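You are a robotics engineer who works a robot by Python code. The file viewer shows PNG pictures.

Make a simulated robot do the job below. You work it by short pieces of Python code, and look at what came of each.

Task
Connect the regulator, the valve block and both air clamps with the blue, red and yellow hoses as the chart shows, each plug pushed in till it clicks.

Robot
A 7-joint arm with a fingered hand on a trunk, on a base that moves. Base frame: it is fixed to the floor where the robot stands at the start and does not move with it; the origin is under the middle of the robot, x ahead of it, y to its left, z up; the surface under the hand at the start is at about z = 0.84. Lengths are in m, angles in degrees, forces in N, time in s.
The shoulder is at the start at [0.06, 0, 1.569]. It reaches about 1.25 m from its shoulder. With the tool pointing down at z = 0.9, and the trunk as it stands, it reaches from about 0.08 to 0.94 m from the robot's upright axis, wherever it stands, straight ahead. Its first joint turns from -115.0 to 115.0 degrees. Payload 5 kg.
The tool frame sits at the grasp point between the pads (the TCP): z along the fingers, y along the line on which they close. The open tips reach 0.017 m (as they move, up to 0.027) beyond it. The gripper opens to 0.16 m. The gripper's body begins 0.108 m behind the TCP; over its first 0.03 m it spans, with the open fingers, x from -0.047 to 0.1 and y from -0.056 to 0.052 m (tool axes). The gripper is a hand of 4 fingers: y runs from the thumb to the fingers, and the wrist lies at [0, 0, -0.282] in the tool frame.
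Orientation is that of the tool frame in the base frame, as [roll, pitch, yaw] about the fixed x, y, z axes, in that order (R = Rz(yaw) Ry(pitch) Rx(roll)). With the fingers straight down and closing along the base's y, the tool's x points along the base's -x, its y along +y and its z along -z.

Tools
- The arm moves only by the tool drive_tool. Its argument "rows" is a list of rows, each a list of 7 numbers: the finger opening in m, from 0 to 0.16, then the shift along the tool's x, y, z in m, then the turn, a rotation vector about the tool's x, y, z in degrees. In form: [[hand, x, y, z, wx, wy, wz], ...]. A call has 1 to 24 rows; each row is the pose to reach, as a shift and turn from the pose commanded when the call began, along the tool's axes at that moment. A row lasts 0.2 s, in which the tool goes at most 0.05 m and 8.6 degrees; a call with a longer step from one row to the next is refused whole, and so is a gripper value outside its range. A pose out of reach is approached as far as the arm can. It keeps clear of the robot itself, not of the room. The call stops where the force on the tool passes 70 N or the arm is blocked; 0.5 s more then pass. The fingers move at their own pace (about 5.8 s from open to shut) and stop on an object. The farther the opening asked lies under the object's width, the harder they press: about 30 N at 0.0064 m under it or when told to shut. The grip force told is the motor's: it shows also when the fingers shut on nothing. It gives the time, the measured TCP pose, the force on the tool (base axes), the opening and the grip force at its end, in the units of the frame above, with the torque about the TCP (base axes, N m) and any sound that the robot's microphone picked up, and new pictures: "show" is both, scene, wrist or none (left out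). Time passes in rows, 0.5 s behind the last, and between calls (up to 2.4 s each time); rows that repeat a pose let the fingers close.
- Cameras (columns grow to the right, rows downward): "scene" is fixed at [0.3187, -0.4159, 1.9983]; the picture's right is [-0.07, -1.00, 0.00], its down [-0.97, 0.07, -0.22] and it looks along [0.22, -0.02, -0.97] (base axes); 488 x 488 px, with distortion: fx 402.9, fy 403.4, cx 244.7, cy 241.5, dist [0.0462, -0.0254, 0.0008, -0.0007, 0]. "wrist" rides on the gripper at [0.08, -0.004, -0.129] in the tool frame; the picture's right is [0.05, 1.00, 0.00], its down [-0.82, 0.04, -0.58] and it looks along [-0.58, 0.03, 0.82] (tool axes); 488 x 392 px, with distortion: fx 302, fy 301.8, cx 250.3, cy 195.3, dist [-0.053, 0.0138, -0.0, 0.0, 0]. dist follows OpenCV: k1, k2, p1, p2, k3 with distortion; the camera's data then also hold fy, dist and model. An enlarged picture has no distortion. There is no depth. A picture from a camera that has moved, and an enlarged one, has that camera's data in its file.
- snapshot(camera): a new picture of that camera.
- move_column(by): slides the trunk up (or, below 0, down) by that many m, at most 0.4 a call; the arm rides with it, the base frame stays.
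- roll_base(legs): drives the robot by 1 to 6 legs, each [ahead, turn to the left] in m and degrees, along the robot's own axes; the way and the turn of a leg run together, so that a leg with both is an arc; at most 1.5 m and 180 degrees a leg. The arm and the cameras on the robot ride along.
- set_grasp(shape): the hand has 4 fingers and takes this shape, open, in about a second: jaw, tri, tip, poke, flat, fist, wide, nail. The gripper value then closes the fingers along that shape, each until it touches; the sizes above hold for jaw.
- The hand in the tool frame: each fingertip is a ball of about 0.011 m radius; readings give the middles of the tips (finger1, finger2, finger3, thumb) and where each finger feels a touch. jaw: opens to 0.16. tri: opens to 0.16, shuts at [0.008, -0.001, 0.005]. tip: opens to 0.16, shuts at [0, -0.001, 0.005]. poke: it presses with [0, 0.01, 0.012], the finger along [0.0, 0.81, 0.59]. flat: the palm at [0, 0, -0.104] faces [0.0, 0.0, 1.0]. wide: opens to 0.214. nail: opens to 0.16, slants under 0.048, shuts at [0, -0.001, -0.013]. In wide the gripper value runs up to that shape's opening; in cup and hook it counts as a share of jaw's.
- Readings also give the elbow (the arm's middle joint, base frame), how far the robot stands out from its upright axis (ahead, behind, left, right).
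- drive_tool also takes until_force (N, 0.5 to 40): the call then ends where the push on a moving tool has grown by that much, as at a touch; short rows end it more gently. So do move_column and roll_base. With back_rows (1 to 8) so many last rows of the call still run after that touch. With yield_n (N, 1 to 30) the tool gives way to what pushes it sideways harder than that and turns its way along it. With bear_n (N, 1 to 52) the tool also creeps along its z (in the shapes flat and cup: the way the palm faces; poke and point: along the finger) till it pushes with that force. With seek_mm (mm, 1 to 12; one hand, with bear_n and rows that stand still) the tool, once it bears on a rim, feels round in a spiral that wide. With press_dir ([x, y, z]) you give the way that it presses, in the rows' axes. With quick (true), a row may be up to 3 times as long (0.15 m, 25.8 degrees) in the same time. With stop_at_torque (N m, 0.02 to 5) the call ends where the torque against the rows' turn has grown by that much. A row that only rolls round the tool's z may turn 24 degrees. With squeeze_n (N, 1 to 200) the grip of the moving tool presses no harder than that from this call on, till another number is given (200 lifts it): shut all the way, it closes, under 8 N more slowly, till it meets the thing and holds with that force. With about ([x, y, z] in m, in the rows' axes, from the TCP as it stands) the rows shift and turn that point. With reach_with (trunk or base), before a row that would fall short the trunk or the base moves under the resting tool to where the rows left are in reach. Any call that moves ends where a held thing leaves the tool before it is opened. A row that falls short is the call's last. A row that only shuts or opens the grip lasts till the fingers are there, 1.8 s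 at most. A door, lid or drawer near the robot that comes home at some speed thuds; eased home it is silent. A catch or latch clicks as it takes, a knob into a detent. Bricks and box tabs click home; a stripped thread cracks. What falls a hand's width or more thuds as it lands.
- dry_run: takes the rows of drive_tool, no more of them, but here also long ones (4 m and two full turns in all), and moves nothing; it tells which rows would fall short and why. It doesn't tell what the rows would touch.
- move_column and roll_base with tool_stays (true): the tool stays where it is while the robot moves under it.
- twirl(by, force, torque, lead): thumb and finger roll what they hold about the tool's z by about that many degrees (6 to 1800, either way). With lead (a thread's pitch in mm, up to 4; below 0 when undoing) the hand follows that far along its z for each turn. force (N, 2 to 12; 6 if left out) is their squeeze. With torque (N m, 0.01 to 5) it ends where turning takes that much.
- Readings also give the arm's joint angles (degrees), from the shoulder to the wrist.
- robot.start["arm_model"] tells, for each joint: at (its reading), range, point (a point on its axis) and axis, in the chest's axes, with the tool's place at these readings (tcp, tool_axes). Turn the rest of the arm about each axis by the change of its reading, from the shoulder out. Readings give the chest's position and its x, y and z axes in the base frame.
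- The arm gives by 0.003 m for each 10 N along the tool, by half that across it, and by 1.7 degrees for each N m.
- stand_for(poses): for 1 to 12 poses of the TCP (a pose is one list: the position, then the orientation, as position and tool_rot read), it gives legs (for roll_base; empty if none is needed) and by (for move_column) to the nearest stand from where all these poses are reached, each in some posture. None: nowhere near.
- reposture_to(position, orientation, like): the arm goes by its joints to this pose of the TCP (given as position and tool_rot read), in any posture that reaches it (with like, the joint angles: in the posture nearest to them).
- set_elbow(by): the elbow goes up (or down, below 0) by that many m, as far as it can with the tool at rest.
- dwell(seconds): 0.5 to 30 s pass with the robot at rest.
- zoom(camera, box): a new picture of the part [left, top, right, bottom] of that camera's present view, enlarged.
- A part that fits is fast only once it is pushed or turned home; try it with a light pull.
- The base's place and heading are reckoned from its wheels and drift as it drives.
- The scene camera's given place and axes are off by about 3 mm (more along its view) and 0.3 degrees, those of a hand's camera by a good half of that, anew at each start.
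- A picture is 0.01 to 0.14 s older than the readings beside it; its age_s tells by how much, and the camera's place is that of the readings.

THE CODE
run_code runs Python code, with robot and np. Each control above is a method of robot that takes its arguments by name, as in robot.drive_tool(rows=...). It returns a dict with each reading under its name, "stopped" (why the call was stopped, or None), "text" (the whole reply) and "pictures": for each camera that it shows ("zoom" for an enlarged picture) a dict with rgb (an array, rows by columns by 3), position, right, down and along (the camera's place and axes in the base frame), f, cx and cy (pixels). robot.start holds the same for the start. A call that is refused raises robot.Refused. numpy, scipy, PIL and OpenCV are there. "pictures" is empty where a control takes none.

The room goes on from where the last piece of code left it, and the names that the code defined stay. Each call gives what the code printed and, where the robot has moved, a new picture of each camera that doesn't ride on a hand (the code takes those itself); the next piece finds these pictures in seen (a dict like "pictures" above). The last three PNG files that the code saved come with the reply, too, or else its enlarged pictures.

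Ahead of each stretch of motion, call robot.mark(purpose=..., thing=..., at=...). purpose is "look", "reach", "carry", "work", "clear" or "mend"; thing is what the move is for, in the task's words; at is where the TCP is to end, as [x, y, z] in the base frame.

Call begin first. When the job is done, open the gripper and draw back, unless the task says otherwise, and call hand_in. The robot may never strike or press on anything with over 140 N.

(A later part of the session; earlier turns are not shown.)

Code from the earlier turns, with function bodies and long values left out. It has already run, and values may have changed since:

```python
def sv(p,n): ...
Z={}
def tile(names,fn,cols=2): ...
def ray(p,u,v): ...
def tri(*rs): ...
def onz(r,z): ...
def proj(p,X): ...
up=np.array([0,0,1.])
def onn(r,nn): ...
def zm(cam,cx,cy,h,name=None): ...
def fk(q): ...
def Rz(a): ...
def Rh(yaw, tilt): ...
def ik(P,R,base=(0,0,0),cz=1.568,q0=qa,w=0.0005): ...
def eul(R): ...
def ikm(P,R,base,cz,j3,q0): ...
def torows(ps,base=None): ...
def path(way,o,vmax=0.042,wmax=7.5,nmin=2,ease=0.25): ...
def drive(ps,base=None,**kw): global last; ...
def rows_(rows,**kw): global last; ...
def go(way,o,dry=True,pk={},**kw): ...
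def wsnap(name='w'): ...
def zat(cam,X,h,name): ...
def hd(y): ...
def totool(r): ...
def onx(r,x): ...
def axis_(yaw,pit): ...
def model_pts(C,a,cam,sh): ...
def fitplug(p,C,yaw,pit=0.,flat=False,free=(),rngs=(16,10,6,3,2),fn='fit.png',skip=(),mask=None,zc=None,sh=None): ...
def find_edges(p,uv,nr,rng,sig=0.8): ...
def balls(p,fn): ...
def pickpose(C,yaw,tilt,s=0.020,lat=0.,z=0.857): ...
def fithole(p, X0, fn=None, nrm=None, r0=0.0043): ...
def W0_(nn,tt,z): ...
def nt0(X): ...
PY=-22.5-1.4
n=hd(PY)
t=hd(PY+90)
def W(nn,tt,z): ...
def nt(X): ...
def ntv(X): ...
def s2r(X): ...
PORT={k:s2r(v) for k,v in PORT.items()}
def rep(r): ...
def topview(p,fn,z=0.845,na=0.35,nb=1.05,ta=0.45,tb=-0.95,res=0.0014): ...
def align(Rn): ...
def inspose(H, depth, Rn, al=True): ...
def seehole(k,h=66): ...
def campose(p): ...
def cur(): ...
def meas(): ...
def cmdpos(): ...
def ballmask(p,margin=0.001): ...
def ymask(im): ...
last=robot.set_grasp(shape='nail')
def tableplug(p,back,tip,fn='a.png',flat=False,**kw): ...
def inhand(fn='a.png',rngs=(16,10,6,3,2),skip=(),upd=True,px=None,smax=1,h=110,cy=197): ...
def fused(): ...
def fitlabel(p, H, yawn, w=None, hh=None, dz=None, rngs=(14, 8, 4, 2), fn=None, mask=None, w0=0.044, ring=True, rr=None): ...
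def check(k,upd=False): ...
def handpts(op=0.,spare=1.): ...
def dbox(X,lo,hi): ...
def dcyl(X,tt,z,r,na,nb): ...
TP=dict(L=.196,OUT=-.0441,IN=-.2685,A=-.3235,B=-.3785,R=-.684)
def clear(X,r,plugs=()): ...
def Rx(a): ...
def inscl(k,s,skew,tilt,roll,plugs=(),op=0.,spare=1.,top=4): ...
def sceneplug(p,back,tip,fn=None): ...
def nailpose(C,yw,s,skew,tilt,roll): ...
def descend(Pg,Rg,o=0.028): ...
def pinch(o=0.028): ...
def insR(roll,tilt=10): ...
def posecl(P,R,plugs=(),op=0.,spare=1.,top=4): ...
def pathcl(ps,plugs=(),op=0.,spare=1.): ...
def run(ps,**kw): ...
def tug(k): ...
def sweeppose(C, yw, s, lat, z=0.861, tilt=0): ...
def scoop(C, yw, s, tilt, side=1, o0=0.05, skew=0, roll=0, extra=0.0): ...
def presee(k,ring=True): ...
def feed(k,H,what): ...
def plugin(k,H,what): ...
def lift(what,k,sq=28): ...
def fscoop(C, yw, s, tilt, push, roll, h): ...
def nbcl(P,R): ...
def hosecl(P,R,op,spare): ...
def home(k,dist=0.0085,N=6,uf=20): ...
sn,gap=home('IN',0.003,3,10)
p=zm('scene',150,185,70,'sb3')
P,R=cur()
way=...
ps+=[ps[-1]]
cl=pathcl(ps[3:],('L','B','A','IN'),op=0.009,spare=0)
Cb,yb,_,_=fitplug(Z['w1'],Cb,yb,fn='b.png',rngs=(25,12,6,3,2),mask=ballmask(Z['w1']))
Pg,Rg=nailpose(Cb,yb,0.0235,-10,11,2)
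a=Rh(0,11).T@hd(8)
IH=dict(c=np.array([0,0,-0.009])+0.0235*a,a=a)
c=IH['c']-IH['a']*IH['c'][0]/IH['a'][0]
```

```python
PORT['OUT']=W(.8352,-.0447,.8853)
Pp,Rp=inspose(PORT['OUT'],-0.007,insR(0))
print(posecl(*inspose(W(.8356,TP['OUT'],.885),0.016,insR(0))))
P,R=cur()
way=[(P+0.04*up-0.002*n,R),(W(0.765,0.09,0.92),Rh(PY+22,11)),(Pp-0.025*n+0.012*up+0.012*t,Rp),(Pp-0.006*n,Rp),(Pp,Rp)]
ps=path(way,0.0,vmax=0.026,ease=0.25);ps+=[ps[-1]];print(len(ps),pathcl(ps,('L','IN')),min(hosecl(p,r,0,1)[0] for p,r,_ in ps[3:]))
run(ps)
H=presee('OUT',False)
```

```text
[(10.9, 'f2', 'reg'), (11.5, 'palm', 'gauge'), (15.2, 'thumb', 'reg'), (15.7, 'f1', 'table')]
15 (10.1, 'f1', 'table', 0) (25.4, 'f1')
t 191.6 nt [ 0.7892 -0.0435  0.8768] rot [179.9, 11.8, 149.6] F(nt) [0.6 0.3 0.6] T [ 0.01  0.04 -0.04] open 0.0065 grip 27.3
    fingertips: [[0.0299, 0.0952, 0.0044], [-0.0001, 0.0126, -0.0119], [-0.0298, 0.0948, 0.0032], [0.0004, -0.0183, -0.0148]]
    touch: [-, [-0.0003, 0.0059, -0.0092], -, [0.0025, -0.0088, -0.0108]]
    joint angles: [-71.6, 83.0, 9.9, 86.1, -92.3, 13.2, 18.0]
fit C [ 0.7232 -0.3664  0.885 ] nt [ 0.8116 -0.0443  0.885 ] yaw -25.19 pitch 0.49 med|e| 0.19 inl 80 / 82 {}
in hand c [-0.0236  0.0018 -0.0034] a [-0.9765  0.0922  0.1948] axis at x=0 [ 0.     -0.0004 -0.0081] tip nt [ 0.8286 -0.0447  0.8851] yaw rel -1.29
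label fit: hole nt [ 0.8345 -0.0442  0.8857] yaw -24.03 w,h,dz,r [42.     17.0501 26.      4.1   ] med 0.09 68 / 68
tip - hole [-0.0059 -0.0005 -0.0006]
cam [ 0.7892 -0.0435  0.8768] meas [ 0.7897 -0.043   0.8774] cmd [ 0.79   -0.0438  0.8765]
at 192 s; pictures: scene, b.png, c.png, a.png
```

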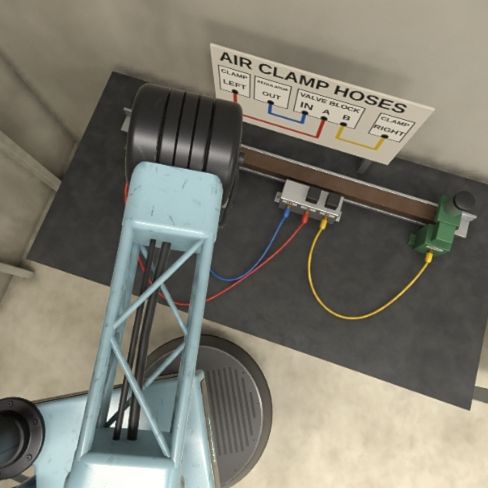

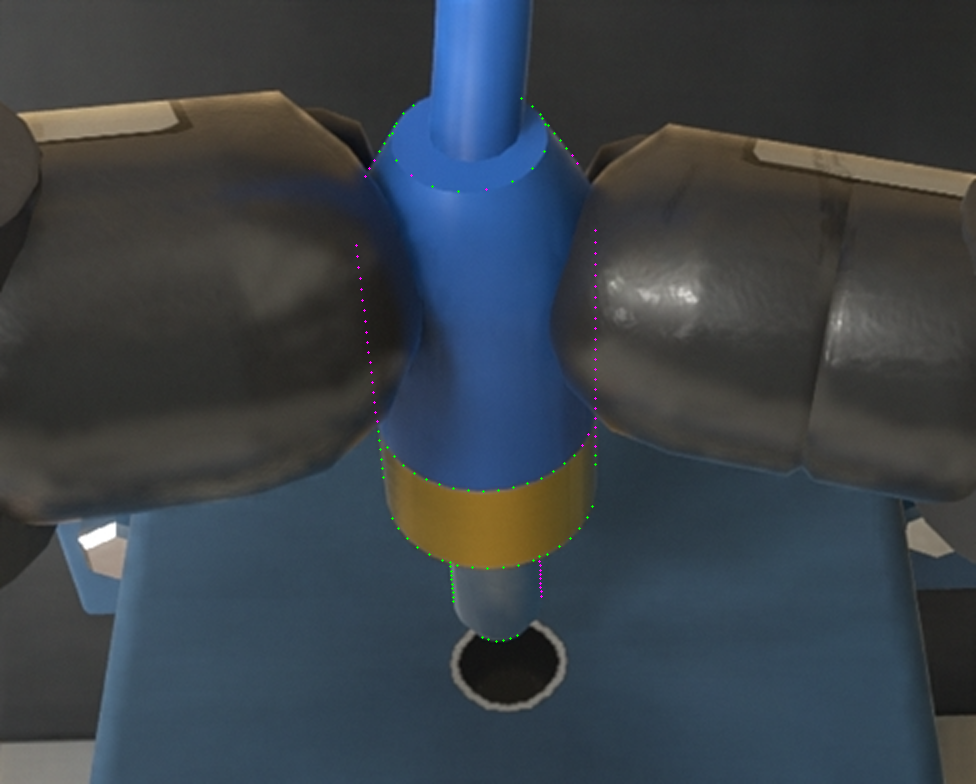

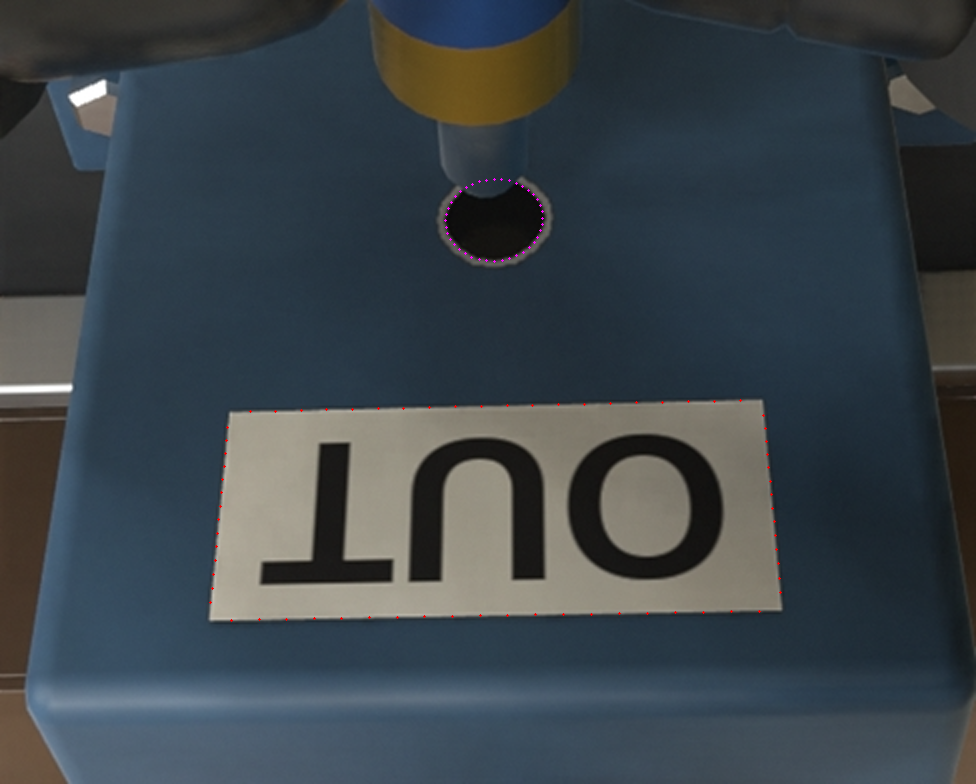

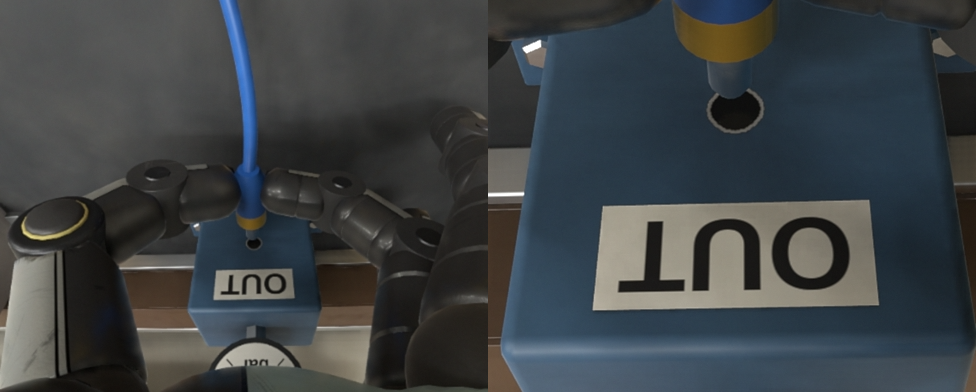

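```python
PORT['OUT']=H;P,R=cur();Ra=align(R)
robot.mark(purpose='work',thing='blue plug into the regulator OUT port',at=[float(x) for x in inspose(H,0.016,Ra,False)[0]])
drive([(*inspose(H,d,Ra,False),0.0) for d in(-0.0045,-0.003,-0.0015,0,0.002,0.004,0.006,0.008,0.010,0.012)],until_force=6)
H,C,a=check('OUT');g=(H-C)@n
if g<0.009:
    f=-ntv(last['wrist_force'])[0]
    sn,gap=home('OUT',g+0.0018+max(0,5.5-f)/2000)
    if sn and gap<0.002: print(tug('OUT'))
```

```text
t 194.0 nt [ 0.8053 -0.0449  0.8774] rot [180.0, 11.7, 150.6] F(nt) [-4.2  0.9  0.6] T [ 0.   -0.05  0.03] open 0.0065 grip 27.8
    fingertips: [[0.0299, 0.0952, 0.0044], [-0.0001, 0.0126, -0.0119], [-0.0298, 0.0948, 0.0032], [0.0004, -0.0183, -0.0148]]
    touch: [-, [-0.0012, 0.0067, -0.0098], -, [0.0023, -0.0092, -0.0118]]
    joint angles: [-69.6, 83.9, 12.2, 83.5, -86.2, 14.9, 8.2]
label fit: hole nt [ 0.8344 -0.0451  0.886 ] yaw -23.91 w,h,dz,r [42.     17.0501 26.      4.1   ] med 0.09 68 / 68
fit C [ 0.737  -0.3734  0.886 ] nt [ 0.8271 -0.0451  0.886 ] yaw -23.84 pitch 0.33 med|e| 0.11 inl 65 / 66 {}
in hand c [-0.023   0.0019 -0.004 ] a [-0.9755  0.099   0.1963] axis at x=0 [ 0.     -0.0004 -0.0086] tip nt [ 0.8441 -0.0451  0.8861] yaw rel 0.06
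gap collar-face 0.0073 axis offset at face [-0.      0.      0.0001]
t 195.6 nt [ 0.814  -0.0437  0.8765] rot [180.0, 11.7, 150.7] F(nt) [-12.6   0.6   0.6] T [-0.04 -0.09  0.03] open 0.007 grip 28.1
    fingertips: [[0.0299, 0.0952, 0.0044], [-0.0001, 0.0126, -0.0119], [-0.0298, 0.0948, 0.0032], [0.0, -0.0173, -0.0152]]
    touch: [-, [-0.0013, 0.0055, -0.0072], -, [0.0016, -0.0092, -0.0112]]
    joint angles: [-68.7, 84.3, 13.3, 82.4, -84.2, 15.8, 5.0]
    heard: snap
label fit: hole nt [ 0.8364 -0.0441  0.8849] yaw -23.98 w,h,dz,r [42.     17.0501 26.      4.1   ] med 0.09 68 / 68
fit C [ 0.745  -0.3757  0.8851] nt [ 0.8353 -0.044   0.8851] yaw -23.96 pitch 0.13 med|e| 0.10 inl 59 / 61 {}
in hand c [-0.0225  0.0018 -0.0041] a [-0.9752  0.0965  0.1994] axis at x=0 [ 0.     -0.0004 -0.0087] tip nt [ 0.8523 -0.044   0.8851] yaw rel -0.06
gap collar-face 0.0011 axis offset at face [0.     0.0001 0.0002]
t 196.6 nt [ 0.8118 -0.044   0.877 ] rot [179.9, 11.8, 150.7] F(nt) [ 9.3  1.6 -1.1] T [0.   0.09 0.07] open 0.0068 grip 28.1
    fingertips: [[0.0299, 0.0952, 0.0044], [-0.0005, 0.0125, -0.011], [-0.0298, 0.0948, 0.0032], [0.0, -0.0173, -0.0152]]
    touch: [-, [-0.0017, 0.0071, -0.0081], -, [0.0018, -0.0088, -0.0114]]
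    joint angles: [-69.3, 84.0, 12.6, 82.9, -85.1, 15.2, 6.7]
label fit: hole nt [ 0.835  -0.0442  0.8849] yaw -23.92 w,h,dz,r [42.     17.0499 26.      4.1   ] med 0.10 68 / 68
fit C [ 0.7437 -0.3753  0.8852] nt [ 0.8339 -0.0442  0.8852] yaw -23.90 pitch -0.19 med|e| 0.11 inl 61 / 62 {}
in hand c [-0.0232  0.002  -0.0035] a [-0.9734  0.097   0.2076] axis at x=0 [ 0.     -0.0003 -0.0084] tip nt [ 0.8509 -0.0442  0.8851] yaw rel -0.00
gap collar-face 0.0011 axis offset at face [0.     0.     0.0003]
0.001135894822966435
at 197 s; pictures: scene, b.png, a.png
```

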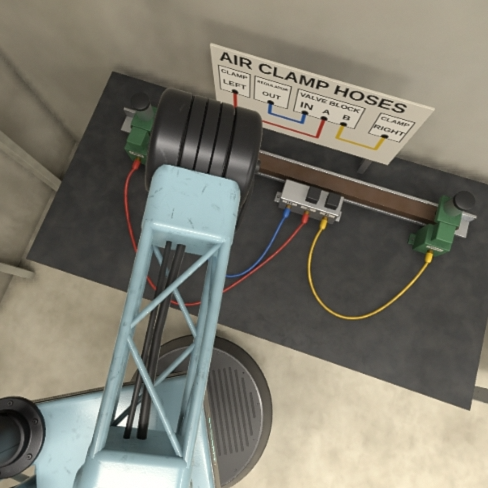

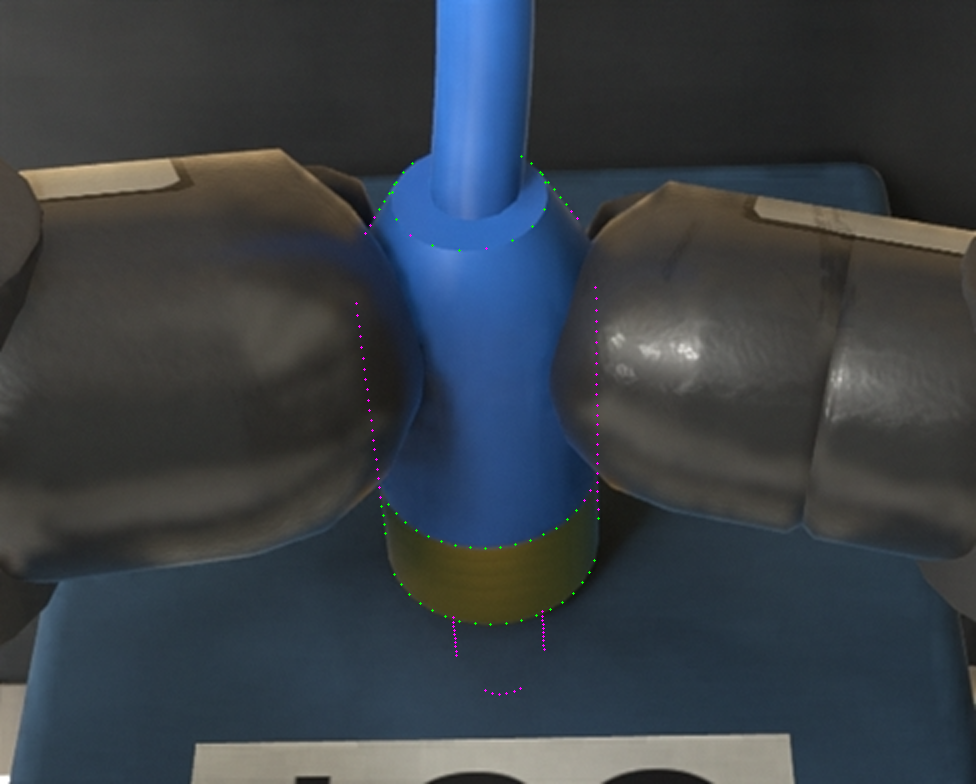

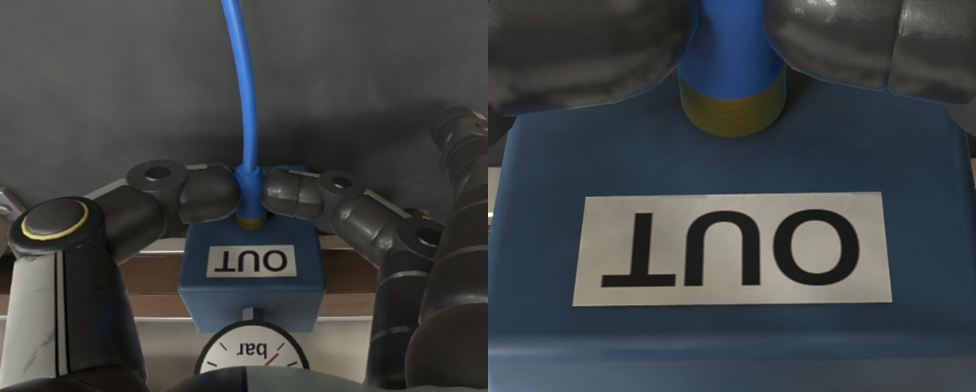

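```python
Pe=W(0.61,-0.04,1.06)
robot.mark(purpose='clear',thing='blue plug in the regulator; all hoses connected',at=[float(x) for x in Pe])
rows_([[0.026,0,0,0,0,0,0]]);assert last['opening']>0.022
P,R=cur()
ps=path([(P+0.03*up-0.007*n,R),(Pe,R)],0.16,vmax=0.018,ease=0.25);ps=[(p,r,0.026 if i<2 else o) for i,(p,r,o) in enumerate(ps)];print(len(ps))
run(ps)
cur();zm('scene',140,158,60,'e1');zm('scene',216,182,60,'e2');zm('scene',308,210,80,'e3');zm('scene',432,248,60,'e4');tile(['e1','e2','e3','e4'],'a.png')
zat('wrist',PORT['L'],70,'e5');zat('wrist',PORT['OUT'],70,'e6');zat('wrist',PORT['A'],100,'e7');tile(['w','e5','e6','e7'],'b.png')
```

```text
t 199.2 nt [ 0.813  -0.0441  0.8773] rot [179.9, 11.8, 150.6] F(nt) [-1.   0.2 -0.7] T [-0.01 -0.05  0.01] open 0.027 grip 0.0
    mean F(nt) [ 0.46  0.35 -0.14]
    fingertips: [[0.0302, 0.1242, -0.014], [0.0, 0.0244, -0.0107], [-0.0302, 0.1233, -0.0135], [0.0005, -0.0256, -0.014]]
    joint angles: [-69.1, 84.1, 12.9, 82.7, -84.6, 15.5, 6.0]
22
t 204.1 nt [ 0.6118 -0.0412  1.0612] rot [180.0, 11.5, 150.6] F(nt) [0.4 0.4 0. ] T [0.03 0.01 0.03] open 0.1601 grip 0.0
    fingertips: [[0.03, 0.1212, -0.013], [-0.0003, 0.0911, 0.0071], [-0.0288, 0.1244, -0.0152], [0.0, -0.0928, 0.0044]]
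    joint angles: [-64.2, 61.9, 23.3, 124.3, -121.7, 28.4, 50.4]
at 204 s; pictures: scene, a.png, b.png
```

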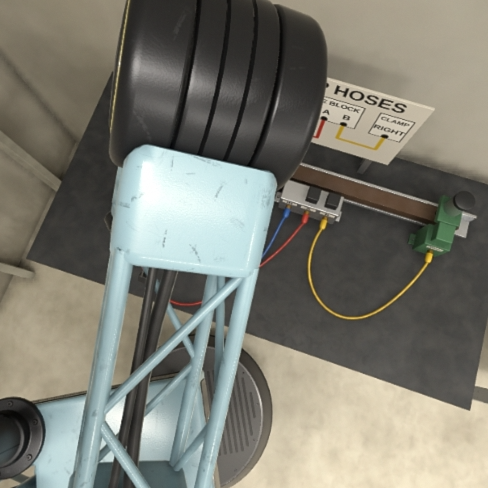

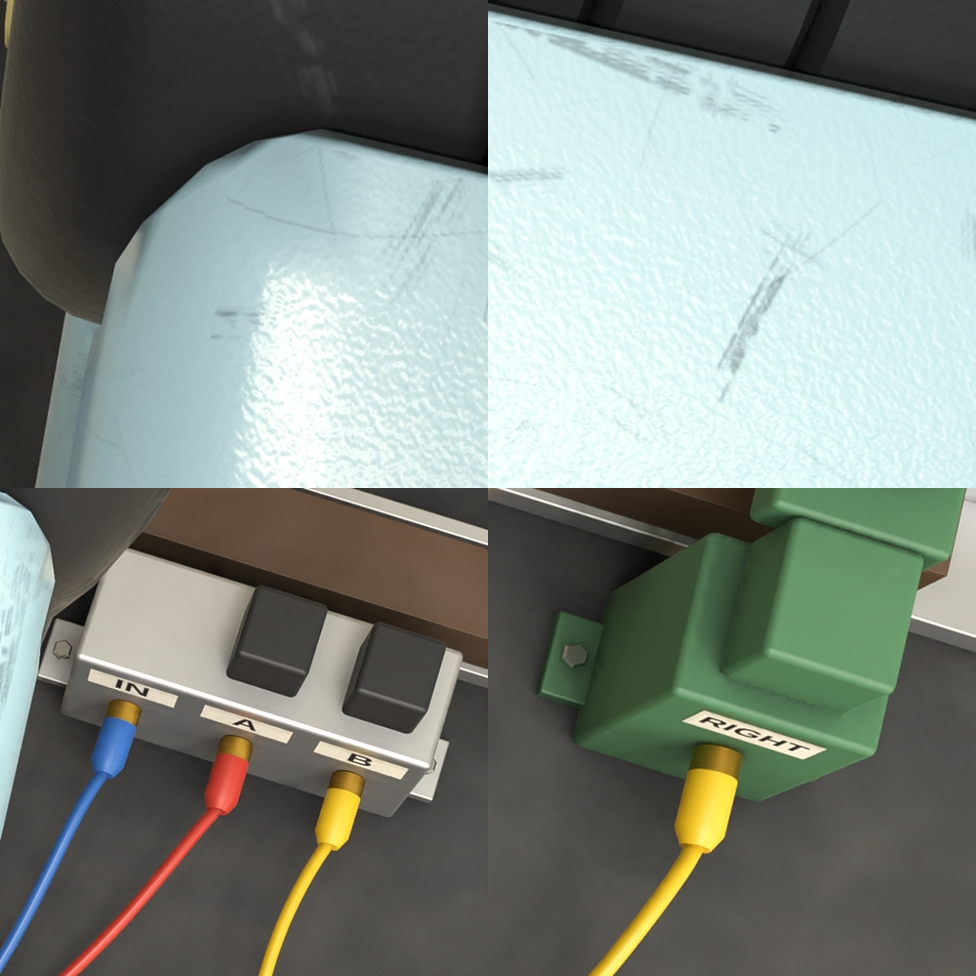

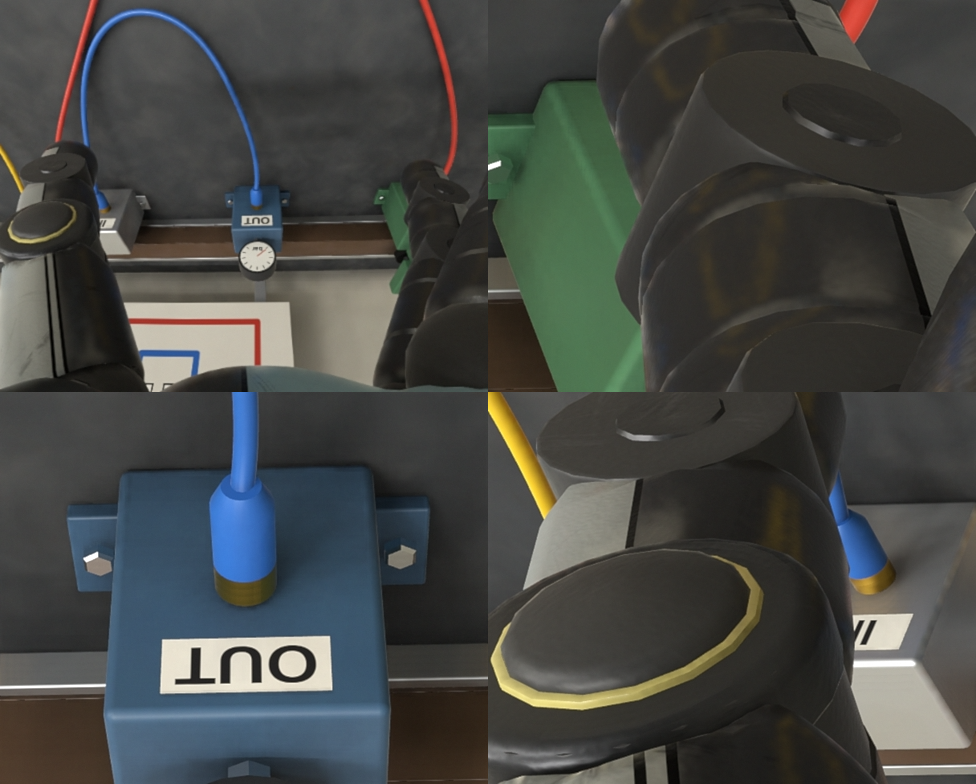

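Request:
hand_in()

```text
Handed in.
```

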